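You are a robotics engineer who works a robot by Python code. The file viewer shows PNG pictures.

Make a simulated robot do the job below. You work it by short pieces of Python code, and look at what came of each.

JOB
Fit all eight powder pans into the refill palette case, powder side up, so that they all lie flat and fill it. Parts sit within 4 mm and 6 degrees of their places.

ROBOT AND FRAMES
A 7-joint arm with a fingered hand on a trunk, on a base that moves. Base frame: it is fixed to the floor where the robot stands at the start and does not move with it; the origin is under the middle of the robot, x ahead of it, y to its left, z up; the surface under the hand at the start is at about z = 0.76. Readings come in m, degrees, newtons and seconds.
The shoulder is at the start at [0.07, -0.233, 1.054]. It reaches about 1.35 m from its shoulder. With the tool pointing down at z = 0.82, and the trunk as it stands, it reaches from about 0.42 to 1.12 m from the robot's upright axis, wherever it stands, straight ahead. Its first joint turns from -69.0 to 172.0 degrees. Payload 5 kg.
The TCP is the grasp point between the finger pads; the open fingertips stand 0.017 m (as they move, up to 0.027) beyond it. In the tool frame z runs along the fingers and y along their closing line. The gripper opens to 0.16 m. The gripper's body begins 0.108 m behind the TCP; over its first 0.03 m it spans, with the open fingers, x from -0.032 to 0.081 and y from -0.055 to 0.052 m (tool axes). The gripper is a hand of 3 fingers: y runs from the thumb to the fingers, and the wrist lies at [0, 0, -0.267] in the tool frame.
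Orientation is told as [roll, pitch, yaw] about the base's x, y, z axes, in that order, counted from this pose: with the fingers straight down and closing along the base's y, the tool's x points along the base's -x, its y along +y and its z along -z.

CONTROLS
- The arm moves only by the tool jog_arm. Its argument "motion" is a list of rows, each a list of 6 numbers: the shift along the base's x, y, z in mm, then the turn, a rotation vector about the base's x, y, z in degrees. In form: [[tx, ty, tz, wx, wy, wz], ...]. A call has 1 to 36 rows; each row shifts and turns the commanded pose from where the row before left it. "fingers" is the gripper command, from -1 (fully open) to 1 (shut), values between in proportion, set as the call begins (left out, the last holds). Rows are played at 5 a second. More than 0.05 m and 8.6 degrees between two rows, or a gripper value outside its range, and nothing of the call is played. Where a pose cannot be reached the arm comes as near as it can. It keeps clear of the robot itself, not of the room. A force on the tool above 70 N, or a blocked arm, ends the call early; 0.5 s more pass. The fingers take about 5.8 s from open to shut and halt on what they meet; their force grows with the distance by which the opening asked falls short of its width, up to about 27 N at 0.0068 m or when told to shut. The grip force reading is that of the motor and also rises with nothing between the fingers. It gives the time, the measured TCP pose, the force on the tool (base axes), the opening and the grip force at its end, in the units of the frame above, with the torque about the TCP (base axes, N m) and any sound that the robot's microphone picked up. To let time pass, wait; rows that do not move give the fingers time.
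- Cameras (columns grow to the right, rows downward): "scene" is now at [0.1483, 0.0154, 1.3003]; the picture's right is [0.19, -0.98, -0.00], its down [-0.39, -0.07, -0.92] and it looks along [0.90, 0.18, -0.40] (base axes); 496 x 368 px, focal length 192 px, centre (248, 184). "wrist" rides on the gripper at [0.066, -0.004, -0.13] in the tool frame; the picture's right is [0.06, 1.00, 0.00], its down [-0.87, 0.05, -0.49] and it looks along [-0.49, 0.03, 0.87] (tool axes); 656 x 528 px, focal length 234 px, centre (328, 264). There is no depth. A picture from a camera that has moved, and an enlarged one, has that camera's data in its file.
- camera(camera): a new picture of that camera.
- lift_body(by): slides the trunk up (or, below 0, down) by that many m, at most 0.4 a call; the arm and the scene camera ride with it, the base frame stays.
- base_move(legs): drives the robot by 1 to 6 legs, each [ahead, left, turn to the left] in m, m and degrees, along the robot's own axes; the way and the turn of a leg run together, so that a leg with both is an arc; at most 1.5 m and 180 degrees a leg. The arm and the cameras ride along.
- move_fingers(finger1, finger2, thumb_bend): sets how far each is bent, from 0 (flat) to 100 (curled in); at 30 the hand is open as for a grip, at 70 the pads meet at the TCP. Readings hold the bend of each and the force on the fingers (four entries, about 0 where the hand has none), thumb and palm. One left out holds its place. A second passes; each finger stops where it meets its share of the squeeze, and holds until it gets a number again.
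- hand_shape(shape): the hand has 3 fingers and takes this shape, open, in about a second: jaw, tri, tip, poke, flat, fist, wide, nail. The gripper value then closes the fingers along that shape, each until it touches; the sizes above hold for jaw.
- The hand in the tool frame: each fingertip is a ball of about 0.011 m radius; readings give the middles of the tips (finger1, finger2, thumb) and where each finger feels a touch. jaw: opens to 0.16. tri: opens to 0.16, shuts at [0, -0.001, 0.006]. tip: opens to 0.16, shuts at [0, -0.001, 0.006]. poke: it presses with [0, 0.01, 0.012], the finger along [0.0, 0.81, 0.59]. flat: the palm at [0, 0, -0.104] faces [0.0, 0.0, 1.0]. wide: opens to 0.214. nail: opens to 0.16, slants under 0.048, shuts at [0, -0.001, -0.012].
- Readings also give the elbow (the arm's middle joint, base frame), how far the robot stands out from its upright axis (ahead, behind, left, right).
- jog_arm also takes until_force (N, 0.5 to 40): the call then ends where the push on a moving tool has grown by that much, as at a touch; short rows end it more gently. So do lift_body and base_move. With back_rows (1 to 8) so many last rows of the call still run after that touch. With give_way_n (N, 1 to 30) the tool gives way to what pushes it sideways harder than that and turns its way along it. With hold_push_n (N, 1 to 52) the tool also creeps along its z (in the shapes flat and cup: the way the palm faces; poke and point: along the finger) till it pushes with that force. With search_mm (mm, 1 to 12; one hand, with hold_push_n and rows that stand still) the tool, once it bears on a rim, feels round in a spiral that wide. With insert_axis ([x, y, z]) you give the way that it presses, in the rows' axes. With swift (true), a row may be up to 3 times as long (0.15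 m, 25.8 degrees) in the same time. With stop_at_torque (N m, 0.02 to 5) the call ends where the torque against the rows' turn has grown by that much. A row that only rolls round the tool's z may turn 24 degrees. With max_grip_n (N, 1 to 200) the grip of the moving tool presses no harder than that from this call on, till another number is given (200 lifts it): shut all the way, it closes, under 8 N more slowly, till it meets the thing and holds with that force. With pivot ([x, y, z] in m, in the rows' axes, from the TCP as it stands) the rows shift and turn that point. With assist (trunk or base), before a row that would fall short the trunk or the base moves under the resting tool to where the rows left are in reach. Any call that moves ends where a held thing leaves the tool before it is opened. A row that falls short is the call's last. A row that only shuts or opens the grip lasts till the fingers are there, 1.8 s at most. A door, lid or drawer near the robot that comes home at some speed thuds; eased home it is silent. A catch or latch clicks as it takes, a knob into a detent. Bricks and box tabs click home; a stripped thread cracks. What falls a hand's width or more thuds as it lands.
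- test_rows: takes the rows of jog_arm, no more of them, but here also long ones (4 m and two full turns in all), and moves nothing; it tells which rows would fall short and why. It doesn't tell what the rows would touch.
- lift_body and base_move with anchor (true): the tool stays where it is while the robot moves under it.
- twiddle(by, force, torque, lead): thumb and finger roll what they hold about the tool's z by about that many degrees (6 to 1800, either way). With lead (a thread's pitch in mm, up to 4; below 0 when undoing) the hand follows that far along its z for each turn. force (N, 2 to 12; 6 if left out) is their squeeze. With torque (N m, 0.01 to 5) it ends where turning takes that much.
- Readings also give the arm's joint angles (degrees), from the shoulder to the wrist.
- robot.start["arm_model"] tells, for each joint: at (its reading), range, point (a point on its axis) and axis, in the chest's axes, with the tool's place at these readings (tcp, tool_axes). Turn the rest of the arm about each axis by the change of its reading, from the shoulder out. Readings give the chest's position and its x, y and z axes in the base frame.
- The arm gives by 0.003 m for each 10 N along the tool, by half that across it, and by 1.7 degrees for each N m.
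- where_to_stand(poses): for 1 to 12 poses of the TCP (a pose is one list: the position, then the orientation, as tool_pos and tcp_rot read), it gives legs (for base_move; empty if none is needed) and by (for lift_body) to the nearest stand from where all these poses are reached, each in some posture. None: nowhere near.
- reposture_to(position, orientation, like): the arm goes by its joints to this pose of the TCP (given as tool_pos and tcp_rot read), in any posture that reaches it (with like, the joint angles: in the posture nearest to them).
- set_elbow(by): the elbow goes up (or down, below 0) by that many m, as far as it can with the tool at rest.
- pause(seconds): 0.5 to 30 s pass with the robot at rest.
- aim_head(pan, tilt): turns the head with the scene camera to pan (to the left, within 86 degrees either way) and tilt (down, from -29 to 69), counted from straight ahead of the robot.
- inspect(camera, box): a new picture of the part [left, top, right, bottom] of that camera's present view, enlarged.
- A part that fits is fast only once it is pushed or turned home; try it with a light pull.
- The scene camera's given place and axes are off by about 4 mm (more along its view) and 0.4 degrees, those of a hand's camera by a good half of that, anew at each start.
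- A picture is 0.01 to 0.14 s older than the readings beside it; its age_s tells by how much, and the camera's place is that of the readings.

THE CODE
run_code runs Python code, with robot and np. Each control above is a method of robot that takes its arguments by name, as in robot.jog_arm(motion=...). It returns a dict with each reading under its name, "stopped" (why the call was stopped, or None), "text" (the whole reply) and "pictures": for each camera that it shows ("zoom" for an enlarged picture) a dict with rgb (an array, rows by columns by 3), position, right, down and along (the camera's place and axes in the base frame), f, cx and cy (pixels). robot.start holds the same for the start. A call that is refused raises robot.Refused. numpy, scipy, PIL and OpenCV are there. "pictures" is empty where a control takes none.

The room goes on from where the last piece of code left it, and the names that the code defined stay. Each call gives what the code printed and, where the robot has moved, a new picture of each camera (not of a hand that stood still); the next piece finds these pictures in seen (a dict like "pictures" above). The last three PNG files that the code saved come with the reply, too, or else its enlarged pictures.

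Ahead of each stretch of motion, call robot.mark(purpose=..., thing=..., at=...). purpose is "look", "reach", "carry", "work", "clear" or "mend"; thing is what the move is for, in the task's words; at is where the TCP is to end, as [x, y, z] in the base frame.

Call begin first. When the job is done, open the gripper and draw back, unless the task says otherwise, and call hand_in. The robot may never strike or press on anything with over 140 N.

Request:
begin()

```text
The code runs in /workdir/runs/start0.
clock: 0.0
tool_pos: [0.7985, 0.0523, 1.0354]
tcp_rot: [0.1, -0.1, 0.0]
force: [-0.1, -0.4, -0.2]
wrist_torque: [0.02, 0.03, 0.0]
width: 0.16
finger_force: 0.0
shape: jaw
bend: [30.0, 30.0, 30.0]
finger forces: [0.0, 0.1, 0.1, 0.1, 0.0, 0.0]
fingertips: [[0.0149, 0.0891, 0.0075], [-0.015, 0.0905, 0.008], [-0.0001, -0.0919, 0.0045]]
joint angles: [128.5, 9.1, -110.8, 80.6, -83.7, 39.3, 66.6]
elbow: [0.5177, -0.2877, 1.3921]
trunk travel left (down, up): [-0.444, 0.496]
robot x, y, heading: [-0.0019, 0.0008, -0.3]
stands out: [0.863, 0.28, 0.28, 0.381]
chest position: [0.0055, -0.0021, 1.0539]
chest axes: [[1.0, 0.0, -0.0048], [0.0, 1.0, 0.0018], [0.0048, -0.0018, 1.0]]
head pan, tilt: [10.9, 23.1]
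at 0 s; pictures: scene, wrist
```

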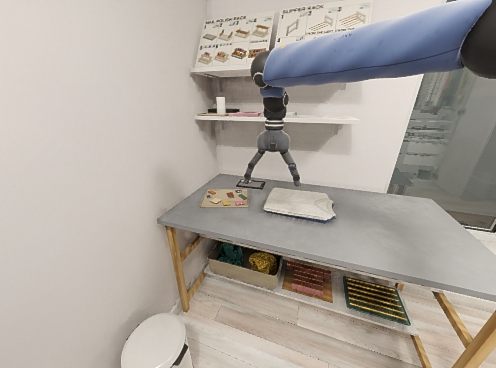

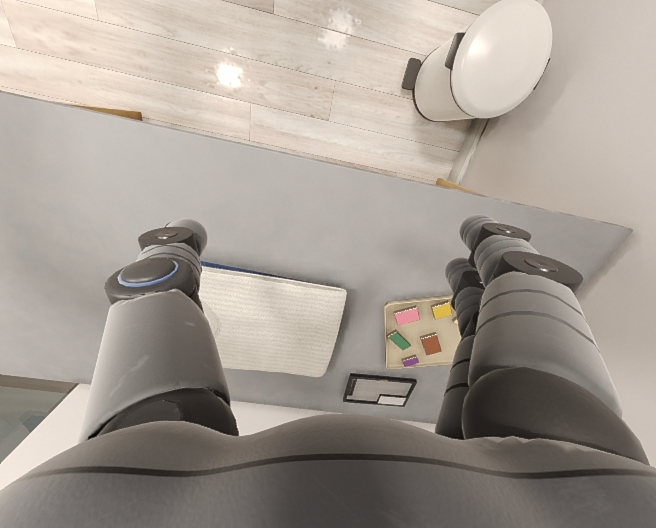

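```python
print(robot.start.keys())
for k,p in robot.start['pictures'].items():
    print(k,{a:b for a,b in p.items() if a!='rgb'})
print(robot.start['arm_model'])
r=robot.inspect(camera='scene',box=[190,165,280,225])
r2=robot.inspect(camera='wrist',box=[335,285,475,415])
print(r['text']);print(r2['text'])
```

```text
dict_keys(['stopped', 'text', 'clock', 'tool_pos', 'tcp_rot', 'force', 'wrist_torque', 'width', 'finger_force', 'shape', 'bend', 'finger forces', 'fingertips', 'joint angles', 'elbow', 'trunk travel left (down, up)', 'robot x, y, heading', 'stands out', 'chest position', 'chest axes', 'head pan, tilt', 'pictures', 'arm_model'])
scene {'position': array([0.1483, 0.0154, 1.3003]), 'right': array([ 0.1898, -0.9818, -0.0027]), 'down': array([-0.3894, -0.0728, -0.9182]), 'along': array([ 0.9013,  0.1754, -0.3961]), 'f': 192.1, 'cx': 248.0, 'cy': 184.0, 'age_s': 0.039}
wrist {'position': array([0.7335, 0.0481, 1.1672]), 'right': array([-6.090e-02,  9.982e-01,  2.000e-04]), 'down': array([0.8698, 0.053 , 0.4904]), 'along': array([ 0.4895,  0.03  , -0.8715]), 'f': 233.5, 'cx': 328.0, 'cy': 264.0, 'age_s': 0.041}
{'at': [128.45, 9.06, -110.84, 80.58, -83.69, 39.3, 66.63], 'range': [[-66.0, 170.0], [-23.0, 147.0], [-147.0, 147.0], [2.0, 144.0], [-84.0, 84.0], [-115.0, 115.0], [-172.0, 172.0]], 'point': [[0.0649, -0.1433, 0.0011], [0.0649, -0.2313, 0.0013], [0.1947, -0.2576, 0.1054], [0.5103, -0.2843, 0.3414], [0.7315, 0.0794, 0.3301], [0.7869, 0.0556, 0.2577], [0.7874, 0.0554, 0.2027]], 'axis': [[0.0, -1.0, 0.0018], [0.6256, -0.0014, -0.7801], [0.7704, -0.1563, 0.6181], [-0.541, 0.3527, 0.7635], [0.7048, -0.3051, 0.6404], [0.3966, 0.918, 0.0009], [0.0088, -0.0028, -1.0]], 'slides': [False, False, False, False, False, False, False], 'tcp': [0.7892, 0.0548, -0.009], 'tool_axes':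 [[-1.0, 0.0, -0.0088], [0.0, 1.0, -0.0028], [0.0088, -0.0028, -1.0]]}
5.51 times; it has an f, cx and cy of its own
4.06 times; it has an f, cx and cy of its own
at 0 s; pictures: 002_zoom.png, 003_zoom.png
```

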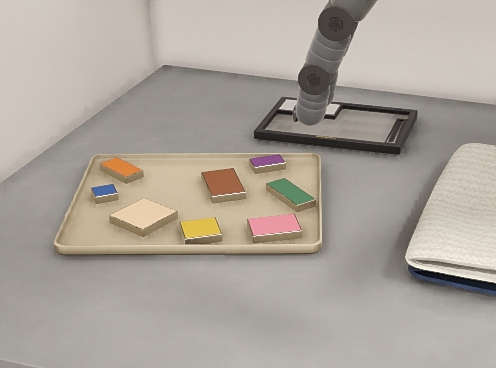

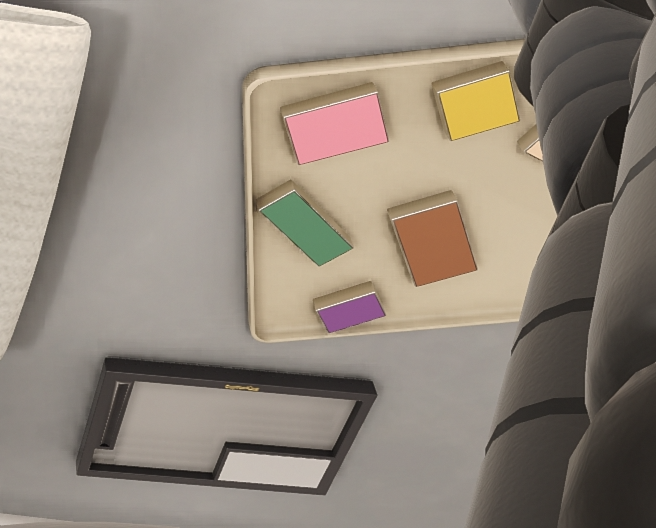

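```python
import cv2
from PIL import Image
def zoom(cam,box):
    r=robot.inspect(camera=cam,box=box); return r['pictures']['zoom']
def ray(p,u,v):
    d=np.array(p['along'])+np.array(p['right'])*(u-p['cx'])/p['f']+np.array(p['down'])*(v-p['cy'])/p['f']
    return d/np.linalg.norm(d)
def onz(p,u,v,z):
    d=ray(p,u,v);o=np.array(p['position']);return o+d*(z-o[2])/d[2]
def proj(p,P):
    P=np.asarray(P,float)-np.array(p['position'])
    a=P@np.array(p['along'])
    return np.stack([p['cx']+p['f']*(P@np.array(p['right']))/a,p['cy']+p['f']*(P@np.array(p['down']))/a],-1)
def tri(obs):
    A=np.zeros((3,3));b=np.zeros(3)
    for p,u,v in obs:
        d=ray(p,u,v);M=np.eye(3)-np.outer(d,d);A+=M;b+=M@np.array(p['position'])
    X=np.linalg.solve(A,b)
    return X,[np.round(proj(p,X)-[u,v],1) for p,u,v in obs]
def save(img,name): Image.fromarray(np.ascontiguousarray(img).astype(np.uint8)).save(name)
S0=r['pictures']['zoom'];W0=r2['pictures']['zoom']
Sa=zoom('scene',[196,175,256,220])
Wc=zoom('wrist',[335,355,425,427])
Wt=zoom('wrist',[378,294,468,372])
for p in (S0,W0,Sa,Wc,Wt): print({a:b for a,b in p.items() if a!='rgb'},p['rgb'].shape)
```

```text
{'position': array([0.1483, 0.0154, 1.3003]), 'right': array([ 0.1898, -0.9818, -0.0027]), 'down': array([-0.3894, -0.0728, -0.9182]), 'along': array([ 0.9013,  0.1754, -0.3961]), 'f': 1058.6, 'cx': 319.6, 'cy': 123.4, 'age_s': 0.039} (368, 496, 3)
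{'position': array([0.7335, 0.0481, 1.1672]), 'right': array([-6.090e-02,  9.982e-01,  2.000e-04]), 'down': array([0.8698, 0.053 , 0.4904]), 'along': array([ 0.4895,  0.03  , -0.8715]), 'f': 948.4, 'cx': 15.3, 'cy': -85.3, 'age_s': 0.041} (528, 656, 3)
{'position': array([0.1483, 0.0154, 1.3003]), 'right': array([ 0.1898, -0.9818, -0.0027]), 'down': array([-0.3894, -0.0728, -0.9182]), 'along': array([ 0.9013,  0.1754, -0.3961]), 'f': 1570.8, 'cx': 427.9, 'cy': 73.6, 'age_s': 0.039} (368, 496, 3)
{'position': array([0.7335, 0.0481, 1.1672]), 'right': array([-6.090e-02,  9.982e-01,  2.000e-04]), 'down': array([0.8698, 0.053 , 0.4904]), 'along': array([ 0.4895,  0.03  , -0.8715]), 'f': 1702.1, 'cx': -51.0, 'cy': -661.7, 'age_s': 0.041} (528, 656, 3)
{'position': array([0.7335, 0.0481, 1.1672]), 'right': array([-6.090e-02,  9.982e-01,  2.000e-04]), 'down': array([0.8698, 0.053 , 0.4904]), 'along': array([ 0.4895,  0.03  , -0.8715]), 'f': 1580.7, 'cx': -315.1, 'cy': -203.1, 'age_s': 0.041} (528, 656, 3)
at 0 s; pictures: 004_zoom.png, 005_zoom.png, 006_zoom.png
```

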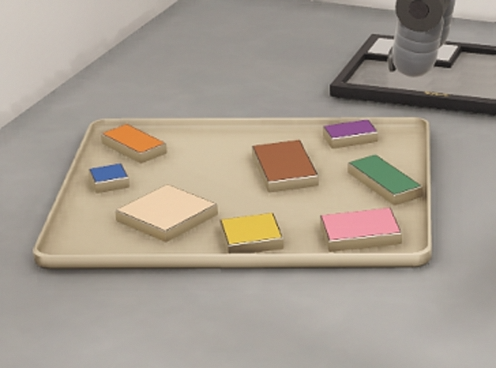

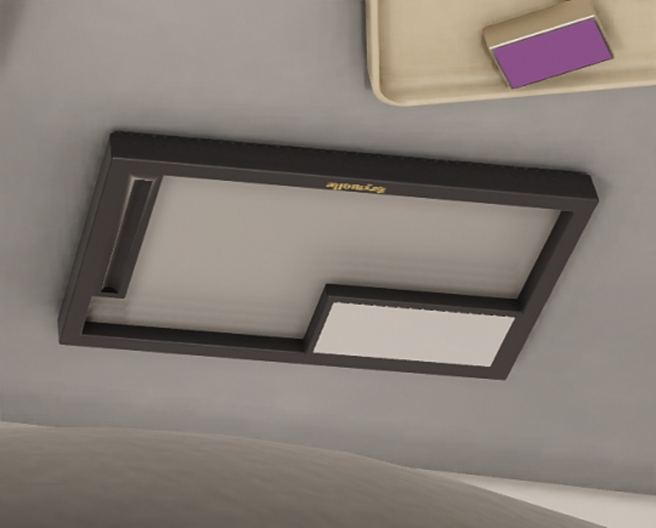

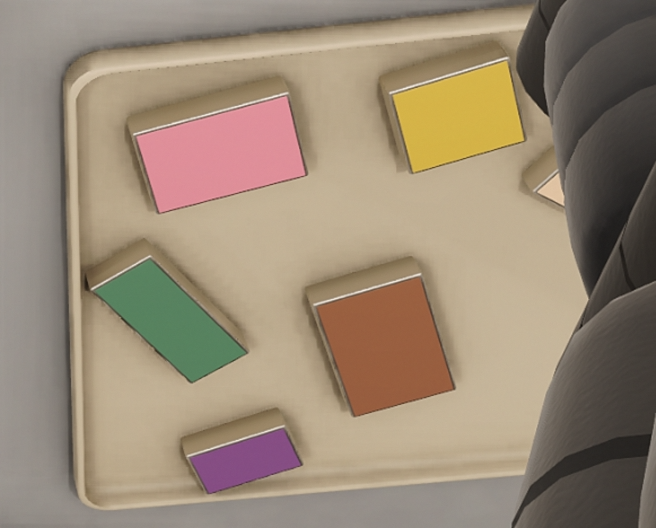

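```python
np.set_printoptions(precision=4,suppress=True,linewidth=150)
C={'pink':([(135,135),(288,95),(306,175),(159,212)],[(401,232),(329,238),(321,212),(389,207)]),
'yellow':([(391,94),(507,59),(525,140),(413,173)],[(282,237),(228,245),(221,218),(272,212)]),
'brown':([(316,307),(420,277),(454,389),(355,416)],[(317,174),(267,180),(252,144),(298,139)]),
'green':([(92,291),(151,257),(247,352),(192,382)],[(421,186),(391,195),(348,162),(376,154)]),
'purple':([(189,458),(284,427),(301,464),(208,493)],[(377,130),(331,137),(324,124),(369,119)])}
for k,(w,s) in C.items():
    P=[]
    for a,b in zip(w,s):
        X,e=tri([(Wt,*a),(Sa,*b)]);P.append(X);print(k,X,e)
    P=np.array(P);print(np.linalg.norm(P-np.roll(P,-1,0),axis=1))
for a,b in [((112,156),(402,147)),((598,199),(254,131)),((506,379),(280,96)),((58,344),(418,108))]:
    print(tri([(Wc,*a),(S0,*b)]))
```

```text
pink [1.0687 0.2137 0.7767] [array([-0.7, -0.3]), array([-0.4, -0.2])]
pink [1.0484 0.2587 0.7782] [array([1.1, 0.4]), array([0.3, 0.2])]
pink [1.0797 0.2721 0.7799] [array([1.8, 0.8]), array([0.6, 0.4])]
pink [1.1011 0.2287 0.7772] [array([0.8, 0.2]), array([0.2, 0.1])]
[0.0493 0.0341 0.0484 0.0356]
yellow [1.0472 0.2916 0.7765] [array([-0.2, -0.2]), array([-0.2, -0.1])]
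yellow [1.0324 0.3251 0.775 ] [array([ 0.1, -0. ]), array([-0.1, -0. ])]
yellow [1.0622 0.3393 0.7781] [array([0.6, 0.3]), array([0.1, 0.1])]
yellow [1.0789 0.3077 0.7772] [array([ 0.1, -0.1]), array([-0.1, -0. ])]
[0.0367 0.0332 0.0357 0.0355]
brown [1.1412 0.2917 0.7773] [array([-0.2, -0.2]), array([-0.2, -0.1])]
brown [1.1264 0.3249 0.7762] [array([1.6, 0.8]), array([0.4, 0.4])]
brown [1.1788 0.352  0.7779] [array([1.6, 1. ]), array([0.4, 0.5])]
brown [1.1957 0.3206 0.7771] [array([0.9, 0.5]), array([0.2, 0.2])]
[0.0364 0.059  0.0356 0.0617]
green [1.1405 0.2138 0.7752] [array([-0. , -0.1]), array([-0.1, -0.1])]
green [1.1252 0.2322 0.7737] [array([1.7, 0.6]), array([0.6, 0.4])]
green [1.166  0.274  0.7763] [array([0.8, 0.3]), array([0.2, 0.2])]
green [1.1796 0.2562 0.7784] [array([-0.8, -0.6]), array([-0.4, -0.3])]
[0.024  0.0585 0.0225 0.0577]
purple [1.2197 0.2642 0.7787] [array([ 0.1, -0.1]), array([-0.1, -0. ])]
purple [1.2025 0.2962 0.7776] [array([1.3, 0.7]), array([0.4, 0.3])]
purple [1.2192 0.3059 0.7801] [array([1.4, 0.8]), array([0.4, 0.4])]
purple [1.2381 0.275  0.779 ] [array([-0.8, -0.6]), array([-0.4, -0.3])]
[0.0363 0.0194 0.0363 0.0214]
(array([1.282 , 0.1385, 0.7799]), [array([-4.2, -1.3]), array([-1.3, -0.4])])
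(array([1.2998, 0.3215, 0.7776]), [array([ 0.1, -0.1]), array([-0.1, -0. ])])
(array([1.4206, 0.3158, 0.7758]), [array([2.4, 1.9]), array([0.5, 0.5])])
(array([1.3845, 0.1295, 0.7883]), [array([-0.5, -0.3]), array([-0.2, -0.1])])
at 0 s; pictures: none, as the robot has not moved
```

```python
def rect(p,z,c,half,res=0.0004,ang=0):
    # top view: up = +x' , left = +y'
    nx=int(2*half[0]/res);ny=int(2*half[1]/res)
    a=half[0]-(np.arange(nx)+.5)*res;b=half[1]-(np.arange(ny)+.5)*res
    A,B=np.meshgrid(a,b,indexing='ij');ca,sa=np.cos(np.radians(ang)),np.sin(np.radians(ang))
    P=np.stack([c[0]+ca*A-sa*B,c[1]+sa*A+ca*B,np.full_like(A,z)],-1)
    uv=proj(p,P).astype(np.float32)-0.5
    return cv2.remap(p['rgb'],uv[...,0],uv[...,1],cv2.INTER_CUBIC)
save(rect(Wc,0.777,(1.35,0.225),(0.08,0.12),0.00025,-3),'a.png')
save(rect(Sa,0.777,(1.12,0.35),(0.17,0.2),0.0005),'b.png')
S=robot.start['pictures']['scene'];W=robot.start['pictures']['wrist']
print('table',[onz(S,*a,0.76) for a in [(157,220),(495,293),(219,174),(432,198)]])
print('table w',[onz(W,*a,0.76) for a in [(0,91),(633,230),(300,160)]])
print('floor: legs',[onz(S,*a,0) for a in [(186,311),(185,360)]],[onz(W,*a,0) for a in [(410,75),(420,118),(470,120),(455,180),(480,125)]])
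print(tri([(S,153,343),(W,502,58)]))
for k,s in {'orange':[(102,134),(127,123),(166,142),(140,153)],'blue':[(89,168),(121,163),(128,176),(95,181)],'beige':[(116,210),(168,184),(217,205),(165,232)]}.items():
    P=np.array([onz(Sa,*a,0.777) for a in s]);print(k,P.mean(0),np.linalg.norm(P-np.roll(P,-1,0),axis=1))
for k,(w,s) in C.items():
    P=np.array([onz(Wt,*a,0.777) for a in w]);print(k,P.mean(0),np.linalg.norm(P-np.roll(P,-1,0),axis=1))
```

```text
table [array([0.8521, 0.6128, 0.76  ]), array([ 0.6908, -0.6468,  0.76  ]), array([1.5351, 0.5239, 0.76  ]), array([ 1.3722, -0.8785,  0.76  ])]
table w [array([ 0.7106, -0.4172,  0.76  ]), array([0.8559, 0.621 , 0.76  ]), array([0.7744, 0.0058, 0.76  ])]
floor: legs [array([0.9041, 0.5916, 0.    ]), array([ 0.6555,  0.4683, -0.    ])] [array([0.5164, 0.3588, 0.    ]), array([0.6559, 0.4347, 0.    ]), array([0.65  , 0.6491, 0.    ]), array([0.8933, 0.6651, 0.    ]), array([0.6653, 0.6985, 0.    ])]
(array([0.5367, 0.4938, 0.374 ]), [array([0.6, 0.4]), array([1.3, 0. ])])
orange [1.175  0.4459 0.777 ] [0.0254 0.0497 0.0252 0.0484]
blue [1.1166 0.4435 0.777 ] [0.0236 0.0231 0.0239 0.0226]
beige [1.0721 0.3826 0.777 ] [0.0498 0.051  0.0495 0.0505]
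pink [1.0752 0.2436 0.777 ] [0.0491 0.0358 0.0485 0.0357]
yellow [1.0549 0.3157 0.777 ] [0.036  0.036  0.0359 0.0362]
brown [1.1604 0.322  0.777 ] [0.0357 0.061  0.0356 0.0609]
green [1.1517 0.2434 0.777 ] [0.0241 0.0613 0.0229 0.0615]
purple [1.2221 0.2862 0.777 ] [0.0363 0.0227 0.0359 0.0223]
at 0 s; pictures: a.png, b.png
```

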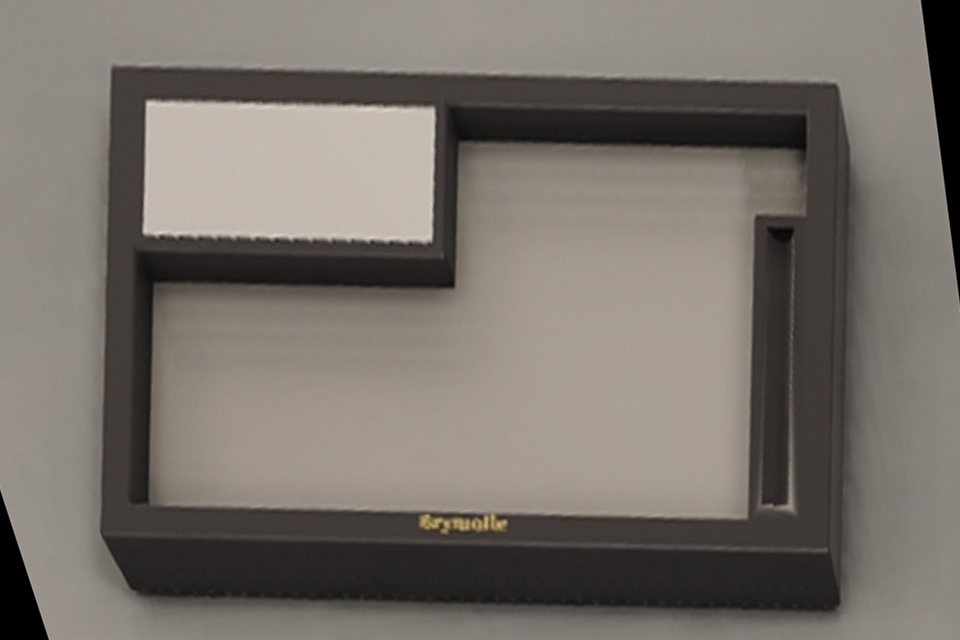

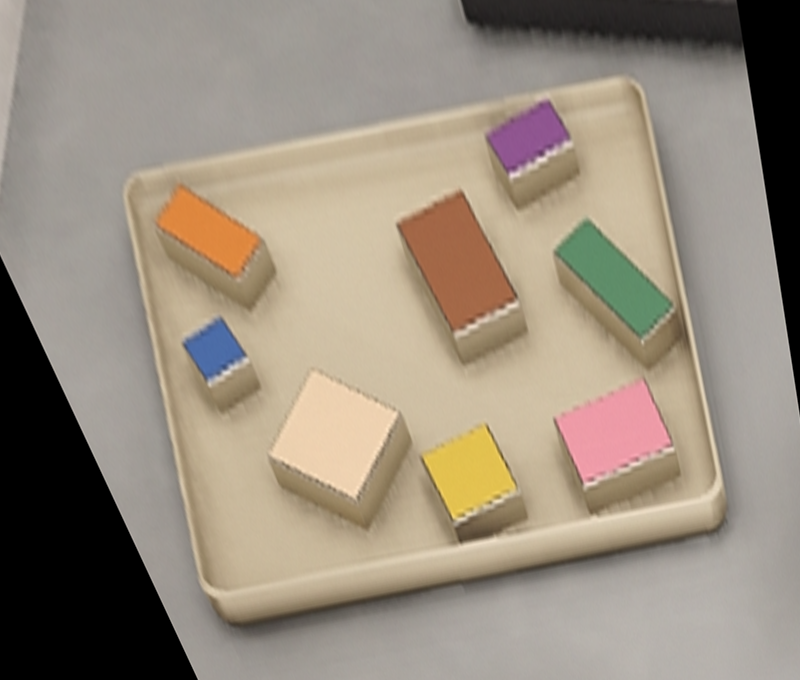

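```python
pieces={'pink':(4,3),'yellow':(3,3),'brown':(5,3),'green':(5,2),'purple':(3,2),'orange':(4,2),'blue':(2,2),'beige':(4,4)}
G=np.zeros((8,13),int);G[:3,:6]=-1;G[2:,12]=-1
sols=[];names=list(pieces)
def rec(used):
    f=np.argwhere(G==0)
    if len(f)==0: sols.append((dict(used),G.copy()));return
    r_,c_=f[0]
    for i,n in enumerate(names):
        if n in used: continue
        for w,h in {pieces[n],pieces[n][::-1]}:
            if r_+h<=8 and c_+w<=13 and (G[r_:r_+h,c_:c_+w]==0).all():
                G[r_:r_+h,c_:c_+w]=i+1;used[n]=(int(c_),int(r_),w,h);rec(used);del used[n];G[r_:r_+h,c_:c_+w]=0
rec({})
print(len(sols))
L={-1:'#',1:'K',2:'Y',3:'N',4:'G',5:'P',6:'O',7:'B',8:'E'}
for u,g in sols:
    print(u);print('\n'.join(''.join(L[a] for a in row) for row in g))
z1=zoom('scene',[232,140,312,200])
z2=zoom('wrist',[120,200,240,296])
z3=zoom('wrist',[430,200,550,296])
```

```text
1
{'pink': (6, 0, 3, 4), 'orange': (9, 0, 4, 2), 'purple': (9, 2, 3, 2), 'brown': (0, 3, 3, 5), 'yellow': (3, 3, 3, 3), 'blue': (6, 4, 2, 2), 'beige': (8, 4, 4, 4), 'green': (3, 6, 5, 2)}
######KKKOOOO
######KKKOOOO
######KKKPPP#
NNNYYYKKKPPP#
NNNYYYBBEEEE#
NNNYYYBBEEEE#
NNNGGGGGEEEE#
NNNGGGGGEEEE#
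at 0 s; pictures: 007_zoom.png, 008_zoom.png, 009_zoom.png
```

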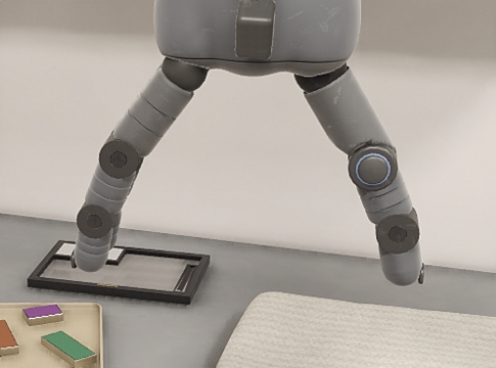

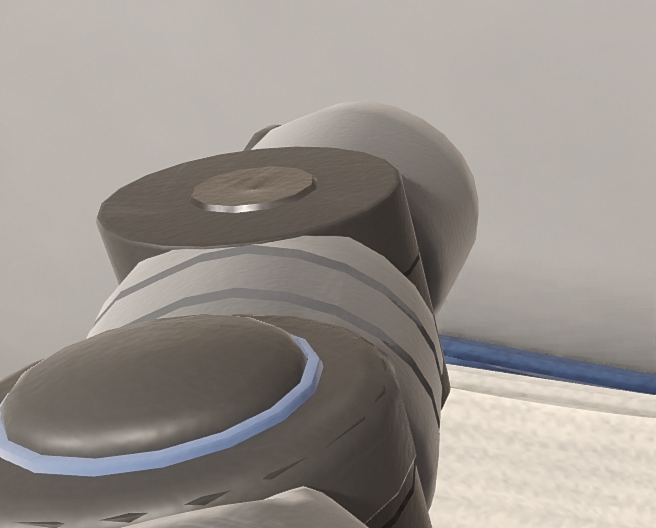

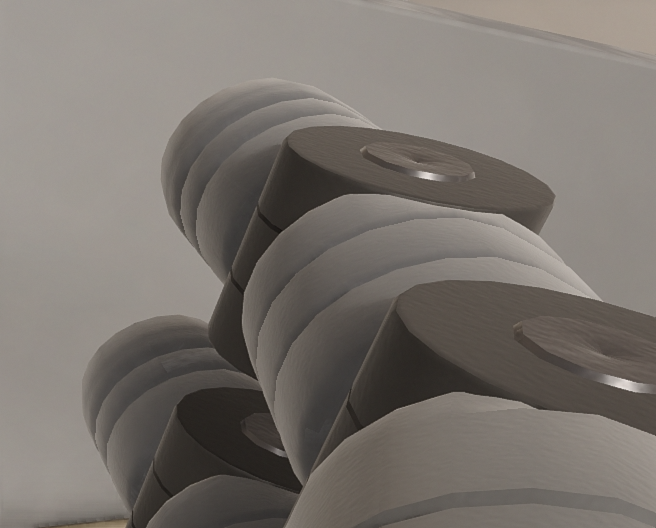

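```python
from scipy.spatial.transform import Rotation as Rot
from scipy.optimize import least_squares
AM=robot.start['arm_model'];q0=np.array(AM['at']);QR=np.array(AM['range'])
def fk(q):
    R=np.eye(3);t=np.zeros(3);pts=[]
    for i in range(7):
        p=np.array(AM['point'][i]);a=np.array(AM['axis'][i]);a=a/np.linalg.norm(a)
        pts.append(R@p+t)
        Ri=Rot.from_rotvec(a*np.radians(q[i]-q0[i])).as_matrix()
        t=R@(p-Ri@p)+t;R=R@Ri
    return R@np.array(AM['tcp'])+t,R@np.array(AM['tool_axes']).T,np.array(pts)
R0=np.diag([-1.,1,-1])
def Rtool(rpy): return Rot.from_euler('xyz',rpy,degrees=True).as_matrix()@R0
def ik(P,yaw,stand,dz=0,qi=None):
    Rb=Rot.from_euler('z',stand[2],degrees=True).as_matrix();c=np.array([stand[0],stand[1],1.054+dz])
    Pl=Rb.T@(np.array(P)-c);Rl=Rb.T@Rtool([0,0,yaw]);mid=QR.mean(1);h=(QR[:,1]-QR[:,0])/2
    def f(q):
        p,R,_=fk(q)
        return np.r_[(p-Pl)*100,Rot.from_matrix(R@Rl.T).as_rotvec()*30,0.05*((q-mid)/h)**3]
    s=least_squares(f,np.clip(q0 if qi is None else qi,QR[:,0]+1,QR[:,1]-1),bounds=(QR[:,0],QR[:,1]))
    return s.x,np.linalg.norm(s.fun[:6]),(Rb@fk(s.x)[2].T).T+c
for st in [(0.38,-0.08,22),(0.38,-0.06,32),(0.42,0,25)]:
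    print(st)
    for P,y in [((1.39,0.17,0.79),85),((1.39,0.17,0.79),-95),((1.33,0.29,0.79),-5),((1.175,0.446,0.79),45),((1.075,0.24,0.79),25)]:
        q,e,pts=ik(P,y,st);print(P,y,q.round(0),round(e,3),pts[3].round(2),pts[4].round(2))
poses=[[1.39,0.17,0.79,0,0,85],[1.39,0.21,0.79,0,0,-95],[1.33,0.29,0.79,0,0,-5],[1.175,0.446,0.79,0,0,45],[1.075,0.24,0.79,0,0,25]]
print(robot.where_to_stand(poses=poses)['text'])
Sshelf0=zoom('scene',[180,80,380,230])
Sfl0=zoom('scene',[100,220,300,368])
```

```text
(0.38, -0.08, 22)
(1.39, 0.17, 0.79) 85 [ 109.    6. -135.   47.  -69.   43.  -22.] 0.0 [ 1.04 -0.1   1.21] [1.33 0.2  1.13]
(1.39, 0.17, 0.79) -95 [ 106.    7. -129.   44.  -75.   38.  154.] 0.0 [ 1.05 -0.1   1.19] [1.34 0.2  1.13]
(1.33, 0.29, 0.79) -5 [ 108.   -3. -136.   44.  -68.   46.   76.] 0.0 [ 1.   -0.01  1.21] [1.27 0.31 1.12]
(1.175, 0.446, 0.79) 45 [ 110.  -13. -130.   50.  -66.   44.   42.] 0.0 [0.94 0.07 1.22] [1.11 0.45 1.12]
(1.075, 0.24, 0.79) 25 [ 118.   12. -120.   97.  -63.   25.   80.] 0.0 [ 1.02 -0.16  1.3 ] [1.04 0.23 1.14]
(0.38, -0.06, 32)
(1.39, 0.17, 0.79) 85 [ 112.   24. -132.   61.  -71.   33.  -18.] 0.0 [ 1.09 -0.13  1.23] [1.34 0.19 1.14]
(1.39, 0.17, 0.79) -95 [ 110.   26. -127.   60.  -75.   29.  159.] 0.0 [ 1.09 -0.14  1.21] [1.35 0.19 1.14]
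(1.33, 0.29, 0.79) -5 [ 111.   15. -131.   60.  -69.   35.   80.] 0.0 [ 1.06 -0.05  1.23] [1.28 0.3  1.13]
(1.175, 0.446, 0.79) 45 [ 112.    4. -127.   65.  -67.   35.   48.] 0.0 [1.01 0.05 1.25] [1.12 0.44 1.13]
(1.075, 0.24, 0.79) 25 [ 120.   26. -123.  105.  -65.   21.   82.] 0.0 [ 1.06 -0.17  1.3 ] [1.04 0.23 1.14]
(0.42, 0, 25)
(1.39, 0.17, 0.79) 85 [ 114.   23. -130.   70.  -69.   31.  -15.] 0.0 [ 1.1  -0.15  1.25] [1.34 0.19 1.14]
(1.39, 0.17, 0.79) -95 [ 111.   24. -124.   68.  -74.   27.  162.] 0.0 [ 1.11 -0.15  1.23] [1.35 0.19 1.14]
(1.33, 0.29, 0.79) -5 [ 113.   14. -128.   69.  -68.   32.   84.] 0.0 [ 1.09 -0.06  1.25] [1.28 0.3  1.14]
(1.175, 0.446, 0.79) 45 [ 114.    3. -124.   75.  -65.   32.   52.] 0.0 [1.05 0.04 1.27] [1.13 0.44 1.14]
(1.075, 0.24, 0.79) 25 [ 120.   24. -121.  111.  -64.   20.   85.] 0.0 [ 1.08 -0.16  1.31] [1.04 0.23 1.15]
legs: [[0.525, 0.0, 0.0], [0.0, 0.0, 15.0]]
by: 0.0
at 0 s; pictures: scene, wrist, 011_zoom.png, 012_zoom.png
```

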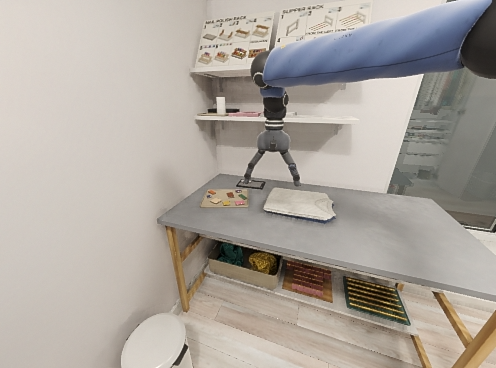

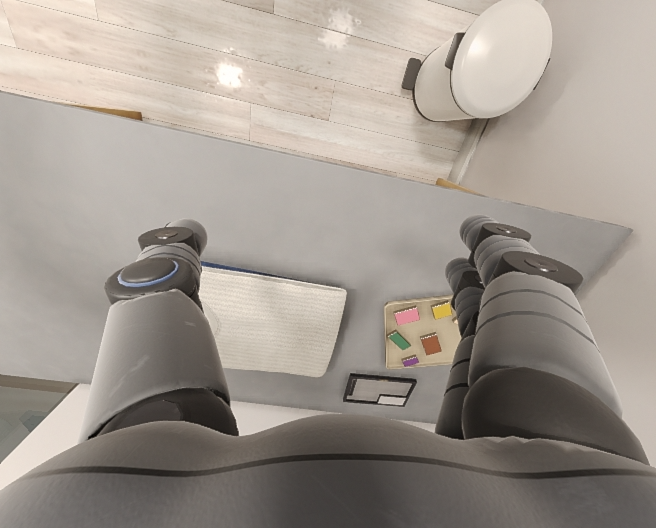

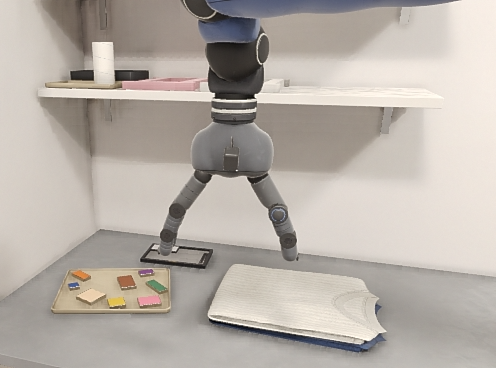

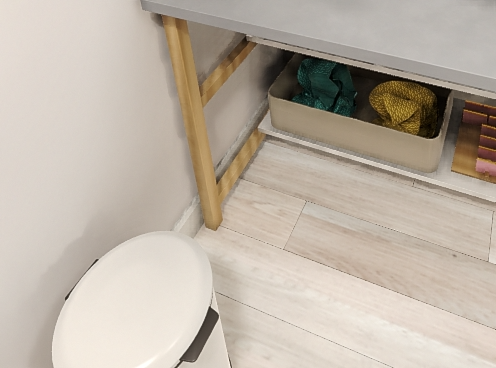

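```python
Sl=zoom('scene',[185,100,265,160]);Sr=zoom('scene',[300,100,380,160]);Sw=zoom('scene',[215,30,365,142])
def onplane(p,u,v,P0,n):
    d=ray(p,u,v);o=np.array(p['position']);n=np.array(n);return o+d*((np.array(P0)-o)@n)/(d@n)
a=np.radians(-7.3);nb=np.array([np.cos(a),np.sin(a),0]);nl=np.array([-np.sin(a),np.cos(a),0])
cor=onz(Sshelf0,100,229,0.764);print(cor)
for off in (-0.05,0,0.03):
    print(onplane(Sshelf0,38,96,cor+off*nl,nl))
for off in (0,0.03):
    print('bracket bottoms',onplane(Sshelf0,385,134,cor+off*nb,nb),onplane(Sshelf0,109,122,cor+off*nb,nb),'back right',onplane(Sshelf0,425,88,cor+off*nb,nb))
print(onplane(S,264,51,[0.74,0.07,0],[1,0,0]))
```

```text
[1.54   0.5196 0.764 ]
[1.1814 0.5151 1.2103]
[1.2638 0.555  1.2031]
[1.3133 0.5789 1.1988]
bracket bottoms [ 1.4367 -0.2863  1.1092] [1.5333 0.4673 1.1088] back right [ 1.4279 -0.3554  1.2196]
bracket bottoms [ 1.4661 -0.2932  1.1048] [1.5648 0.4776 1.1045] back right [ 1.457  -0.3639  1.2178]
[0.74   0.0872 1.4197]
at 0 s; pictures: 014_zoom.png, 015_zoom.png, 016_zoom.png
```

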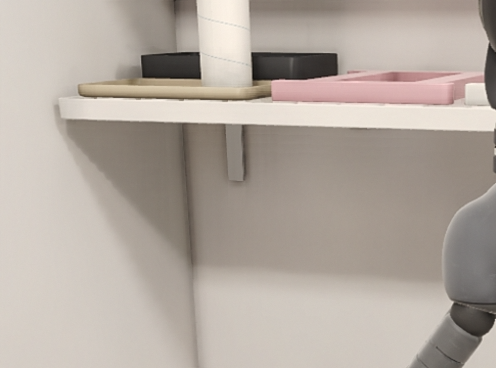

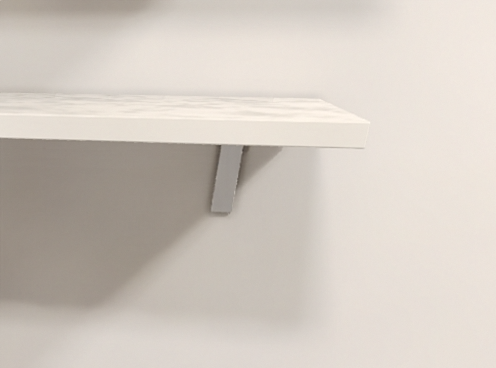

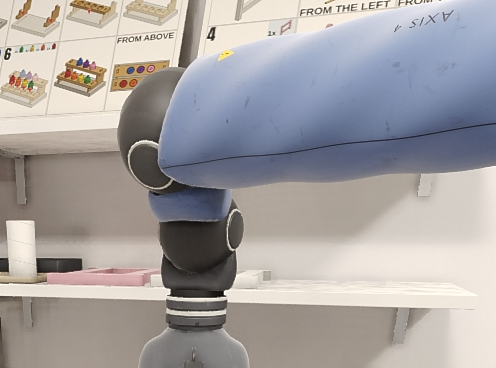

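```python
B=onplane(Sr,321,99,cor+0.01*nb,nb);F=onplane(Sr,369,123,B,nl);Fb=onplane(Sr,365,148,B,nl);print(B,F,Fb,(B-F)@nb)
def ik(P,yaw,stand,dz=0,qi=None,ez=None):
    Rb=Rot.from_euler('z',stand[2],degrees=True).as_matrix();c=np.array([stand[0],stand[1],1.054+dz])
    Pl=Rb.T@(np.array(P)-c);Rl=Rb.T@Rtool([0,0,yaw]);mid=QR.mean(1);h=(QR[:,1]-QR[:,0])/2
    def f(q):
        p,R,pts=fk(q)
        return np.r_[(p-Pl)*100,Rot.from_matrix(R@Rl.T).as_rotvec()*30,0.05*((q-mid)/h)**3,0 if ez is None else 10*(pts[3,2]+c[2]-ez)]
    s=least_squares(f,np.clip(q0 if qi is None else qi,QR[:,0]+1,QR[:,1]-1),bounds=(QR[:,0],QR[:,1]))
    return s.x,np.linalg.norm(s.fun[:6]),(Rb@fk(s.x)[2].T).T+c
st=(0.42,-0.05,22)
for ez in (1.2,1.15,1.1,1.05,1.0):
    print(ez)
    for P,y in [((1.39,0.17,0.80),85),((1.39,0.17,0.80),-95),((1.33,0.29,0.80),-5),((1.175,0.446,0.79),45),((1.075,0.24,0.79),25),((1.12,0.3,0.9),25)]:
        q,e,pts=ik(P,y,st,ez=ez);print(P,y,q.round(0),round(e,3),pts[3].round(2),pts[4].round(3))
```

```text
[ 1.4377 -0.3573  1.2176] [ 1.1999 -0.3269  1.2155] [ 1.1947 -0.3262  1.1973] 0.23973106702394809
1.2
(1.39, 0.17, 0.8) 85 [ 107.   16. -116.   58.  -80.   25.  -23.] 0.0 [ 1.1  -0.15  1.2 ] [1.354 0.189 1.152]
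(1.39, 0.17, 0.8) -95 [ 107.   16. -116.   58.  -80.   25.  157.] 0.0 [ 1.1  -0.15  1.2 ] [1.354 0.189 1.152]
(1.33, 0.29, 0.8) -5 [ 106.    6. -116.   55.  -80.   27.   75.] 0.0 [ 1.08 -0.06  1.2 ] [1.29  0.305 1.151]
(1.175, 0.446, 0.79) 45 [ 106.   -5. -111.   59.  -79.   26.   41.] 0.0 [1.03 0.04 1.2 ] [1.134 0.449 1.142]
(1.075, 0.24, 0.79) 25 [ 106.   19. -101.  102.  -82.   14.   79.] 0.0 [ 1.11 -0.18  1.2 ] [1.053 0.234 1.148]
(1.12, 0.3, 0.9) 25 [ 114.   13. -102.   88.  -84.   24.   71.] 0.109 [ 1.07 -0.13  1.28] [1.082 0.295 1.252]
1.15
(1.39, 0.17, 0.8) 85 [ 104.   16. -111.   56.  -84.   21.  -24.] 0.039 [ 1.11 -0.16  1.18] [1.361 0.186 1.154]
(1.39, 0.17, 0.8) -95 [ 104.   16. -111.   56.  -84.   21.  156.] 0.039 [ 1.11 -0.16  1.18] [1.361 0.186 1.154]
(1.33, 0.29, 0.8) -5 [ 104.    7. -110.   54.  -84.   22.   72.] 0.036 [ 1.09 -0.07  1.18] [1.298 0.303 1.154]
(1.175, 0.446, 0.79) 45 [ 103.   -4. -105.   57.  -84.   20.   38.] 0.03 [1.04 0.04 1.17] [1.144 0.45  1.145]
(1.075, 0.24, 0.79) 25 [104.  20. -98. 102. -84.  12.  79.] 0.052 [ 1.11 -0.19  1.18] [1.056 0.235 1.148]
(1.12, 0.3, 0.9) 25 [ 114.   13. -102.   88.  -84.   24.   71.] 0.179 [ 1.07 -0.13  1.28] [1.083 0.295 1.252]
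1.1
(1.39, 0.17, 0.8) 85 [ 104.   17. -111.   57.  -84.   21.  -24.] 0.1 [ 1.11 -0.16  1.18] [1.361 0.186 1.154]
(1.39, 0.17, 0.8) -95 [ 104.   17. -111.   57.  -84.   21.  156.] 0.1 [ 1.11 -0.16  1.18] [1.361 0.186 1.154]
(1.33, 0.29, 0.8) -5 [ 104.    7. -109.   54.  -84.   22.   72.] 0.095 [ 1.09 -0.07  1.18] [1.298 0.303 1.154]
(1.175, 0.446, 0.79) 45 [ 103.   -4. -104.   57.  -84.   19.   38.] 0.092 [1.04 0.04 1.17] [1.144 0.449 1.145]
(1.075, 0.24, 0.79) 25 [104.  20. -98. 102. -84.  12.  79.] 0.128 [ 1.11 -0.19  1.18] [1.056 0.234 1.148]
(1.12, 0.3, 0.9) 25 [ 114.   13. -102.   88.  -84.   24.   71.] 0.25 [ 1.07 -0.13  1.27] [1.083 0.294 1.252]
1.05
(1.39, 0.17, 0.8) 85 [ 104.   17. -110.   57.  -84.   21.  -24.] 0.162 [ 1.11 -0.16  1.18] [1.361 0.185 1.154]
(1.39, 0.17, 0.8) -95 [ 104.   17. -110.   57.  -84.   21.  156.] 0.162 [ 1.11 -0.16  1.18] [1.361 0.185 1.154]
(1.33, 0.29, 0.8) -5 [ 104.    7. -109.   54.  -84.   22.   72.] 0.154 [ 1.09 -0.07  1.18] [1.298 0.302 1.153]
(1.175, 0.446, 0.79) 45 [ 103.   -4. -104.   57.  -84.   19.   38.] 0.155 [1.04 0.04 1.17] [1.144 0.449 1.145]
(1.075, 0.24, 0.79) 25 [104.  20. -98. 102. -84.  12.  79.] 0.204 [ 1.11 -0.19  1.18] [1.056 0.233 1.148]
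(1.12, 0.3, 0.9) 25 [ 114.   13. -102.   88.  -84.   23.   71.] 0.321 [ 1.07 -0.13  1.27] [1.083 0.293 1.251]
1.0
(1.39, 0.17, 0.8) 85 [ 104.   17. -110.   57.  -84.   20.  -24.] 0.224 [ 1.11 -0.16  1.18] [1.361 0.184 1.154]
(1.39, 0.17, 0.8) -95 [ 104.   17. -110.   57.  -84.   20.  156.] 0.224 [ 1.11 -0.16  1.18] [1.361 0.184 1.154]
(1.33, 0.29, 0.8) -5 [ 104.    7. -109.   54.  -84.   21.   72.] 0.214 [ 1.09 -0.07  1.18] [1.298 0.302 1.153]
(1.175, 0.446, 0.79) 45 [ 103.   -4. -104.   58.  -84.   19.   38.] 0.218 [1.04 0.04 1.17] [1.145 0.448 1.144]
(1.075, 0.24, 0.79) 25 [103.  20. -98. 102. -84.  12.  79.] 0.281 [ 1.11 -0.19  1.18] [1.057 0.233 1.147]
(1.12, 0.3, 0.9) 25 [ 113.   13. -102.   88.  -84.   23.   71.] 0.392 [ 1.08 -0.13  1.27] [1.083 0.293 1.251]
at 0 s; pictures: none, as the robot has not moved
```

```python
qd=np.array([50,10,0,60,0,-90,0.])
for st in [(0.42,-0.05,22),(0.42,-0.05,30)]:
  for dz in (0.2,0.3,0.4):
    print(st,dz)
    for P,y in [((1.39,0.17,0.80),85),((1.39,0.21,0.80),-95),((1.33,0.29,0.80),-5),((1.175,0.446,0.79),45),((1.075,0.24,0.79),25),((1.12,0.3,0.9),25)]:
        q,e,pts=ik(P,y,st,dz=dz,qi=qd);print(P,y,q.round(0),round(e,3),pts[3].round(2),pts[4].round(3))
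```

```text
(0.42, -0.05, 22) 0.2
(1.39, 0.17, 0.8) 85 [  46.   -6.    6.   67.  -21. -114. -133.] 0.0 [ 0.94 -0.02  0.9 ] [1.326 0.113 1.028]
(1.39, 0.21, 0.8) -95 [  48.   -3.  -11.   63.   16. -112.   21.] 0.0 [ 0.96 -0.04  0.91] [1.306 0.185 1.031]
(1.33, 0.29, 0.8) -5 [  47.   -7.  -16.   65.   19. -113.  -64.] 0.0 [ 0.94 -0.    0.9 ] [1.249 0.259 1.029]
(1.175, 0.446, 0.79) 45 [  44.  -16.  -27.   67.   20. -114. -101.] 0.0 [0.87 0.07 0.89] [1.103 0.399 1.019]
(1.075, 0.24, 0.79) 25 [  18.   -7.  -20.  107.   -0. -115.  -72.] 7.14 [ 0.73 -0.09  0.74] [0.993 0.162 0.96 ]
(1.12, 0.3, 0.9) 25 [  28.  -11.  -19.  101.   -0. -115.  -71.] 10.519 [ 0.79 -0.02  0.79] [1.039 0.221 1.044]
(0.42, -0.05, 22) 0.3
(1.39, 0.17, 0.8) 85 [  45.   -5.    9.   59.  -38. -106. -118.] 0.0 [ 0.94 -0.04  0.98] [1.34  0.095 1.041]
(1.39, 0.21, 0.8) -95 [  45.   -4.  -10.   57.   21. -103.   16.] 0.0 [ 0.95 -0.04  0.99] [1.3   0.192 1.045]
(1.33, 0.29, 0.8) -5 [  44.   -8.  -15.   59.   20. -104.  -66.] 0.0 [ 0.92 -0.    0.98] [1.244 0.26  1.043]
(1.175, 0.446, 0.79) 45 [  39.  -17.  -24.   62.   12. -104.  -96.] 0.0 [0.84 0.06 0.97] [1.104 0.389 1.033]
(1.075, 0.24, 0.79) 25 [  17.   -7.  -20.  100.   -0. -115.  -72.] 1.991 [ 0.72 -0.09  0.83] [1.007 0.176 1.001]
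(1.12, 0.3, 0.9) 25 [  26.  -10.  -20.   96.   -0. -115.  -71.] 5.7 [ 0.78 -0.03  0.88] [1.048 0.229 1.083]
(0.42, -0.05, 22) 0.4
(1.39, 0.17, 0.8) 85 [ 47.   0.   1.  43. -55. -90. -98.] 0.0 [ 0.97 -0.08  1.1 ] [1.368 0.078 1.066]
(1.39, 0.21, 0.8) -95 [ 49.  -1.  -3.  39. -50. -87.  80.] 0.0 [ 0.98 -0.06  1.12] [1.365 0.119 1.071]
(1.33, 0.29, 0.8) -5 [ 48.  -6.  -6.  41. -53. -89.  -2.] 0.0 [ 0.95 -0.02  1.11] [1.319 0.196 1.069]
(1.175, 0.446, 0.79) 45 [ 44. -16. -15.  43. -53. -90. -38.] 0.0 [0.88 0.06 1.1 ] [1.186 0.352 1.057]
(1.075, 0.24, 0.79) 25 [  17.   -2.  -29.   92.   21. -109.  -85.] 0.0 [ 0.74 -0.13  0.93] [0.998 0.195 1.026]
(1.12, 0.3, 0.9) 25 [  25.  -10.  -20.   89.    0. -115.  -71.] 0.556 [ 0.77 -0.04  0.97] [1.058 0.239 1.123]
(0.42, -0.05, 30) 0.2
(1.39, 0.17, 0.8) 85 [  42.    3.    3.   74.   -0. -115. -149.] 1.051 [ 0.96 -0.04  0.86] [1.313 0.133 1.019]
(1.39, 0.21, 0.8) -95 [  44.    1.    1.   71.    0. -115.   33.] 0.07 [ 0.96 -0.02  0.88] [1.315 0.17  1.026]
(1.33, 0.29, 0.8) -5 [  43.   -3.   -3.   72.    0. -115.  -50.] 0.595 [0.93 0.02 0.87] [1.26  0.242 1.023]
(1.175, 0.446, 0.79) 45 [  40.  -12.  -14.   74.    0. -115.  -86.] 0.741 [0.86 0.08 0.86] [1.119 0.382 1.012]
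(1.075, 0.24, 0.79) 25 [  15.   -4.  -13.  112.   -0. -115.  -72.] 7.801 [ 0.73 -0.09  0.72] [0.989 0.158 0.953]
(1.12, 0.3, 0.9) 25 [  26.   -6.  -13.  107.   -0. -115.  -71.] 11.517 [ 0.8  -0.02  0.77] [1.034 0.216 1.034]
(0.42, -0.05, 30) 0.3
(1.39, 0.17, 0.8) 85 [  40.   -1.   15.   67.  -32. -109. -125.] 0.0 [ 0.93 -0.02  0.95] [1.333 0.102 1.036]
(1.39, 0.21, 0.8) -95 [  41.    2.   -4.   65.   15. -107.   21.] 0.0 [ 0.95 -0.04  0.96] [1.303 0.185 1.04 ]
(1.33, 0.29, 0.8) -5 [  40.   -1.   -9.   67.   17. -108.  -63.] 0.0 [ 0.92 -0.01  0.95] [1.247 0.257 1.038]
(1.175, 0.446, 0.79) 45 [  37.  -10.  -20.   69.   15. -108.  -98.] 0.0 [0.85 0.06 0.94] [1.104 0.391 1.028]
(1.075, 0.24, 0.79) 25 [  14.   -4.  -13.  104.   -0. -115.  -72.] 2.651 [ 0.72 -0.09  0.82] [1.005 0.173 0.996]
(1.12, 0.3, 0.9) 25 [  23.   -6.  -13.  101.   -0. -115.  -71.] 6.664 [ 0.78 -0.03  0.86] [1.043 0.225 1.074]
(0.42, -0.05, 30) 0.4
(1.39, 0.17, 0.8) 85 [  40.    3.   12.   55.  -49.  -98. -108.] 0.0 [ 0.95 -0.05  1.05] [1.354 0.084 1.054]
(1.39, 0.21, 0.8) -95 [ 40.   1.  -3.  55.  27. -96.  10.] 0.0 [ 0.94 -0.02  1.05] [1.297 0.202 1.057]
(1.33, 0.29, 0.8) -5 [ 40.  -3.   4.  55. -37. -97. -19.] 0.0 [ 0.92 -0.    1.05] [1.292 0.205 1.055]
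(1.175, 0.446, 0.79) 45 [ 35. -11. -11.  60. -18. -97. -71.] 0.0 [0.84 0.06 1.03] [1.134 0.362 1.044]
(1.075, 0.24, 0.79) 25 [  14.    1.  -21.   96.   19. -110.  -83.] 0.0 [ 0.74 -0.13  0.92] [1.    0.193 1.024]
(1.12, 0.3, 0.9) 25 [  22.   -6.  -13.   94.    0. -115.  -71.] 1.536 [ 0.77 -0.04  0.95] [1.055 0.237 1.115]
at 0 s; pictures: none, as the robot has not moved
```

```python
st=(0.44,-0.12,30)
for P,y in [((1.39,0.17,0.80),85),((1.39,0.21,0.80),-95),((1.32,0.18,0.82),-5),((1.33,0.29,0.80),-5),((1.175,0.446,0.79),45),((1.075,0.24,0.79),25),((1.075,0.24,0.84),25),((1.055,0.316,0.84),25),((1.16,0.322,0.91),27)]:
    q,e,pts=ik(P,y,st,dz=0.4,qi=qd);print(P,y,q.round(0),round(e,3),pts[3].round(2),pts[4].round(3))
qa,e,_=ik((0.7985,0.0523,1.0354),0,(0,0,0),dz=0.4);print(qa,e)
qb,e,_=ik((0.845,0.023,0.91),-3,(0,0,0),dz=0.4,qi=qd);print(qb,e)
for t in np.linspace(0,1,11):
    p,R,pts=fk(qa+(qb-qa)*t);print((p+[0,0,1.454]).round(3),R[:,2].round(2),(pts[3]+[0,0,1.454]).round(2))
```

```text
(1.39, 0.17, 0.8) 85 [  43.    1.    7.   50.  -51.  -95. -100.] 0.0 [ 0.98 -0.1   1.07] [1.365 0.08  1.059]
(1.39, 0.21, 0.8) -95 [ 46.   1.   2.  45. -46. -92.  79.] 0.0 [ 0.99 -0.08  1.09] [1.364 0.119 1.064]
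(1.32, 0.18, 0.82) -5 [  33.   -1.   -8.   70.   19. -104.  -66.] 0.0 [ 0.9  -0.11  1.01] [1.234 0.15  1.064]
(1.33, 0.29, 0.8) -5 [ 46.  -4.  -2.  44. -50. -91.  -1.] 0.0 [ 0.97 -0.04  1.1 ] [1.321 0.196 1.065]
(1.175, 0.446, 0.79) 45 [ 47. -12. -14.  40. -55. -87. -32.] 0.0 [0.92 0.04 1.11] [1.197 0.355 1.061]
(1.075, 0.24, 0.79) 25 [  18.   -1.  -26.   91.   21. -109.  -80.] 0.0 [ 0.78 -0.16  0.93] [1.003 0.188 1.026]
(1.075, 0.24, 0.84) 25 [  19.   -1.  -26.   95.   19. -114.  -78.] 0.0 [ 0.79 -0.16  0.94] [1.007 0.188 1.068]
(1.055, 0.316, 0.84) 25 [  23.   -5.  -31.   88.   22. -112.  -75.] 0.0 [ 0.8  -0.1   0.96] [0.988 0.26  1.071]
(1.16, 0.322, 0.91) 27 [  32.   -6.  -24.   81.   20. -115.  -82.] 0.0 [ 0.86 -0.06  1.  ] [1.09  0.273 1.137]
[ 103.2576    9.8847 -119.437    87.6012  -63.3532   14.4378   77.6624] 5.2021923875846474e-05
[  32.4381   -5.8275  -23.626    81.1026   19.6067 -114.6492  -81.9054] 0.00011577058115712141
[0.798 0.052 1.035] [ 0.  0. -1.] [ 0.61 -0.3   1.57]
[0.812 0.198 1.031] [ 0.15  0.26 -0.96] [ 0.62 -0.28  1.51]
[0.826 0.323 1.066] [ 0.29  0.49 -0.82] [ 0.63 -0.26  1.44]
[0.85  0.407 1.127] [ 0.44  0.63 -0.64] [ 0.62 -0.24  1.38]
[0.889 0.438 1.192] [ 0.6   0.64 -0.47] [ 0.61 -0.23  1.32]
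[0.938 0.414 1.235] [ 0.76  0.54 -0.37] [ 0.59 -0.22  1.26]
[0.984 0.347 1.237] [ 0.85  0.34 -0.4 ] [ 0.57 -0.2   1.2 ]
[1.008 0.255 1.192] [ 0.83  0.13 -0.54] [ 0.53 -0.19  1.14]
[0.994 0.158 1.108] [ 0.67 -0.03 -0.74] [ 0.49 -0.18  1.09]
[0.938 0.078 1.006] [ 0.37 -0.08 -0.92] [ 0.45 -0.17  1.05]
[0.845 0.023 0.91 ] [ 0.  0. -1.] [ 0.4  -0.16  1.  ]
at 0 s; pictures: none, as the robot has not moved
```

```python
LAST={'r':robot.start}
def upd(r):
    LAST['r']=r;return r
def brief(r,keys=('stopped','clock','tool_pos','tcp_rot','force','width','finger_force','finger forces','fingertips','joint angles','elbow')):
    print({k:(np.round(r[k],4).tolist() if k in r and r[k] is not None and not isinstance(r[k],str) else r.get(k)) for k in keys})
robot.mark(purpose='reach',thing='powder pans on the tray (low forearm for the shelf over the case)',at=[0.845,0.023,0.905])
r=upd(robot.lift_body(by=0.4,anchor=True));brief(r)
if r['stopped'] is None:
    d=(np.array([0.845,0.023,0.905])-np.array(r['tool_pos']))*1000
    w=np.array([.1,.18,.22,.22,.18,.1])
    r=upd(robot.jog_arm(motion=[[*(d*a),0,0,-3*a] for a in w]));brief(r)
    r=upd(robot.set_elbow(by=-0.6));print(r['text'])
```

```text
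{'stopped': None, 'clock': 6.6, 'tool_pos': [0.799, 0.0513, 1.0361], 'tcp_rot': [0.1, 0.0, 0.0], 'force': [-0.5, 0.8, 0.2], 'width': 0.16, 'finger_force': 0.1, 'finger forces': [0.1, 0.1, 0.0, 0.1, 0.0, 0.0], 'fingertips': [[0.0147, 0.0901, 0.0061], [-0.0157, 0.0901, 0.0061], [-0.0001, -0.0919, 0.0045]], 'joint angles': [103.2, 10.5, -117.9, 89.2, -64.7, 13.2, 78.4], 'elbow': [0.6184, -0.3017, 1.5664]}
{'stopped': None, 'clock': 8.8, 'tool_pos': [0.8453, 0.0246, 0.9084], 'tcp_rot': [0.1, 0.1, -2.6], 'force': [-0.4, 0.4, -0.8], 'width': 0.16, 'finger_force': 0.1, 'finger forces': [0.0, 0.0, 0.1, 0.0, 0.1, 0.0], 'fingertips': [[0.0147, 0.0901, 0.0061], [-0.0157, 0.0901, 0.0061], [-0.0001, -0.0919, 0.0045]], 'joint angles': [94.3, 8.8, -122.3, 78.0, -59.6, 10.2, 73.5], 'elbow': [0.6313, -0.29, 1.4781]}
Traceback (most recent call last):
  File "code11", line 13, in <module>
    r=upd(robot.set_elbow(by=-0.6));print(r['text'])
          ~~~~~~~~~~~~~~~^^^^^^^^^
Refused: -0.6 is not a number from -0.4 to 0.4
at 9 s; pictures: scene, wrist
```

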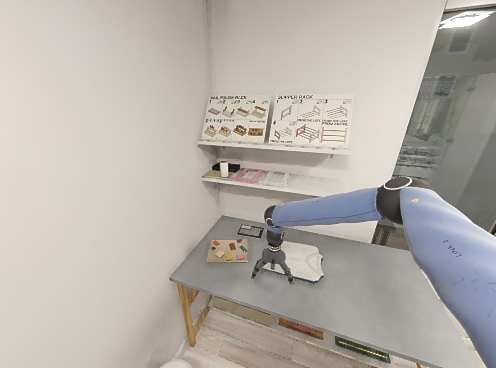

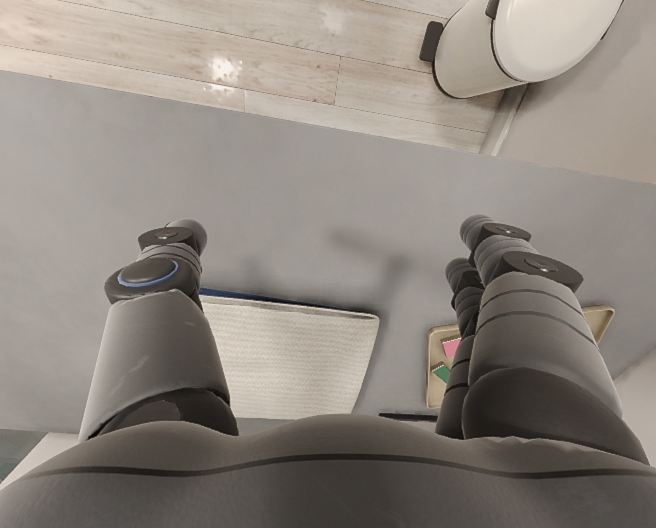

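```python
S1t=zoom('scene',[195,215,275,275]);S1s=zoom('scene',[190,130,370,230])
r=upd(robot.set_elbow(by=-0.4));print(r['text'])
```

```text
clock: 10.4
tool_pos: [0.8456, 0.0242, 0.9084]
tcp_rot: [0.2, 0.2, -2.6]
force: [0.6, 0.1, 0.2]
wrist_torque: [0.0, 0.01, 0.02]
width: 0.1601
finger_force: 0.0
shape: jaw
bend: [30.0, 30.0, 30.0]
finger forces: [0.0, 0.0, 0.1, 0.0, 0.0, 0.0]
fingertips: [[0.0147, 0.0901, 0.0061], [-0.0157, 0.0901, 0.0061], [-0.0001, -0.0919, 0.0045]]
joint angles: [77.2, 13.5, -90.5, 72.7, -82.8, -11.0, 61.3]
elbow: [0.6122, -0.3291, 1.3316]
out of reach, approached as far as the arm can: row 1
trunk travel left (down, up): [-0.844, 0.096]
robot x, y, heading: [-0.0019, 0.0008, -0.3]
stands out: [0.934, 0.28, 0.28, 0.414]
chest position: [0.0089, -0.0031, 1.4531]
chest axes: [[1.0, 0.0, -0.0057], [0.0, 1.0, 0.0024], [0.0057, -0.0024, 1.0]]
head pan, tilt: [10.9, 23.1]
at 10 s; pictures: scene, wrist, 020_zoom.png, 021_zoom.png
```

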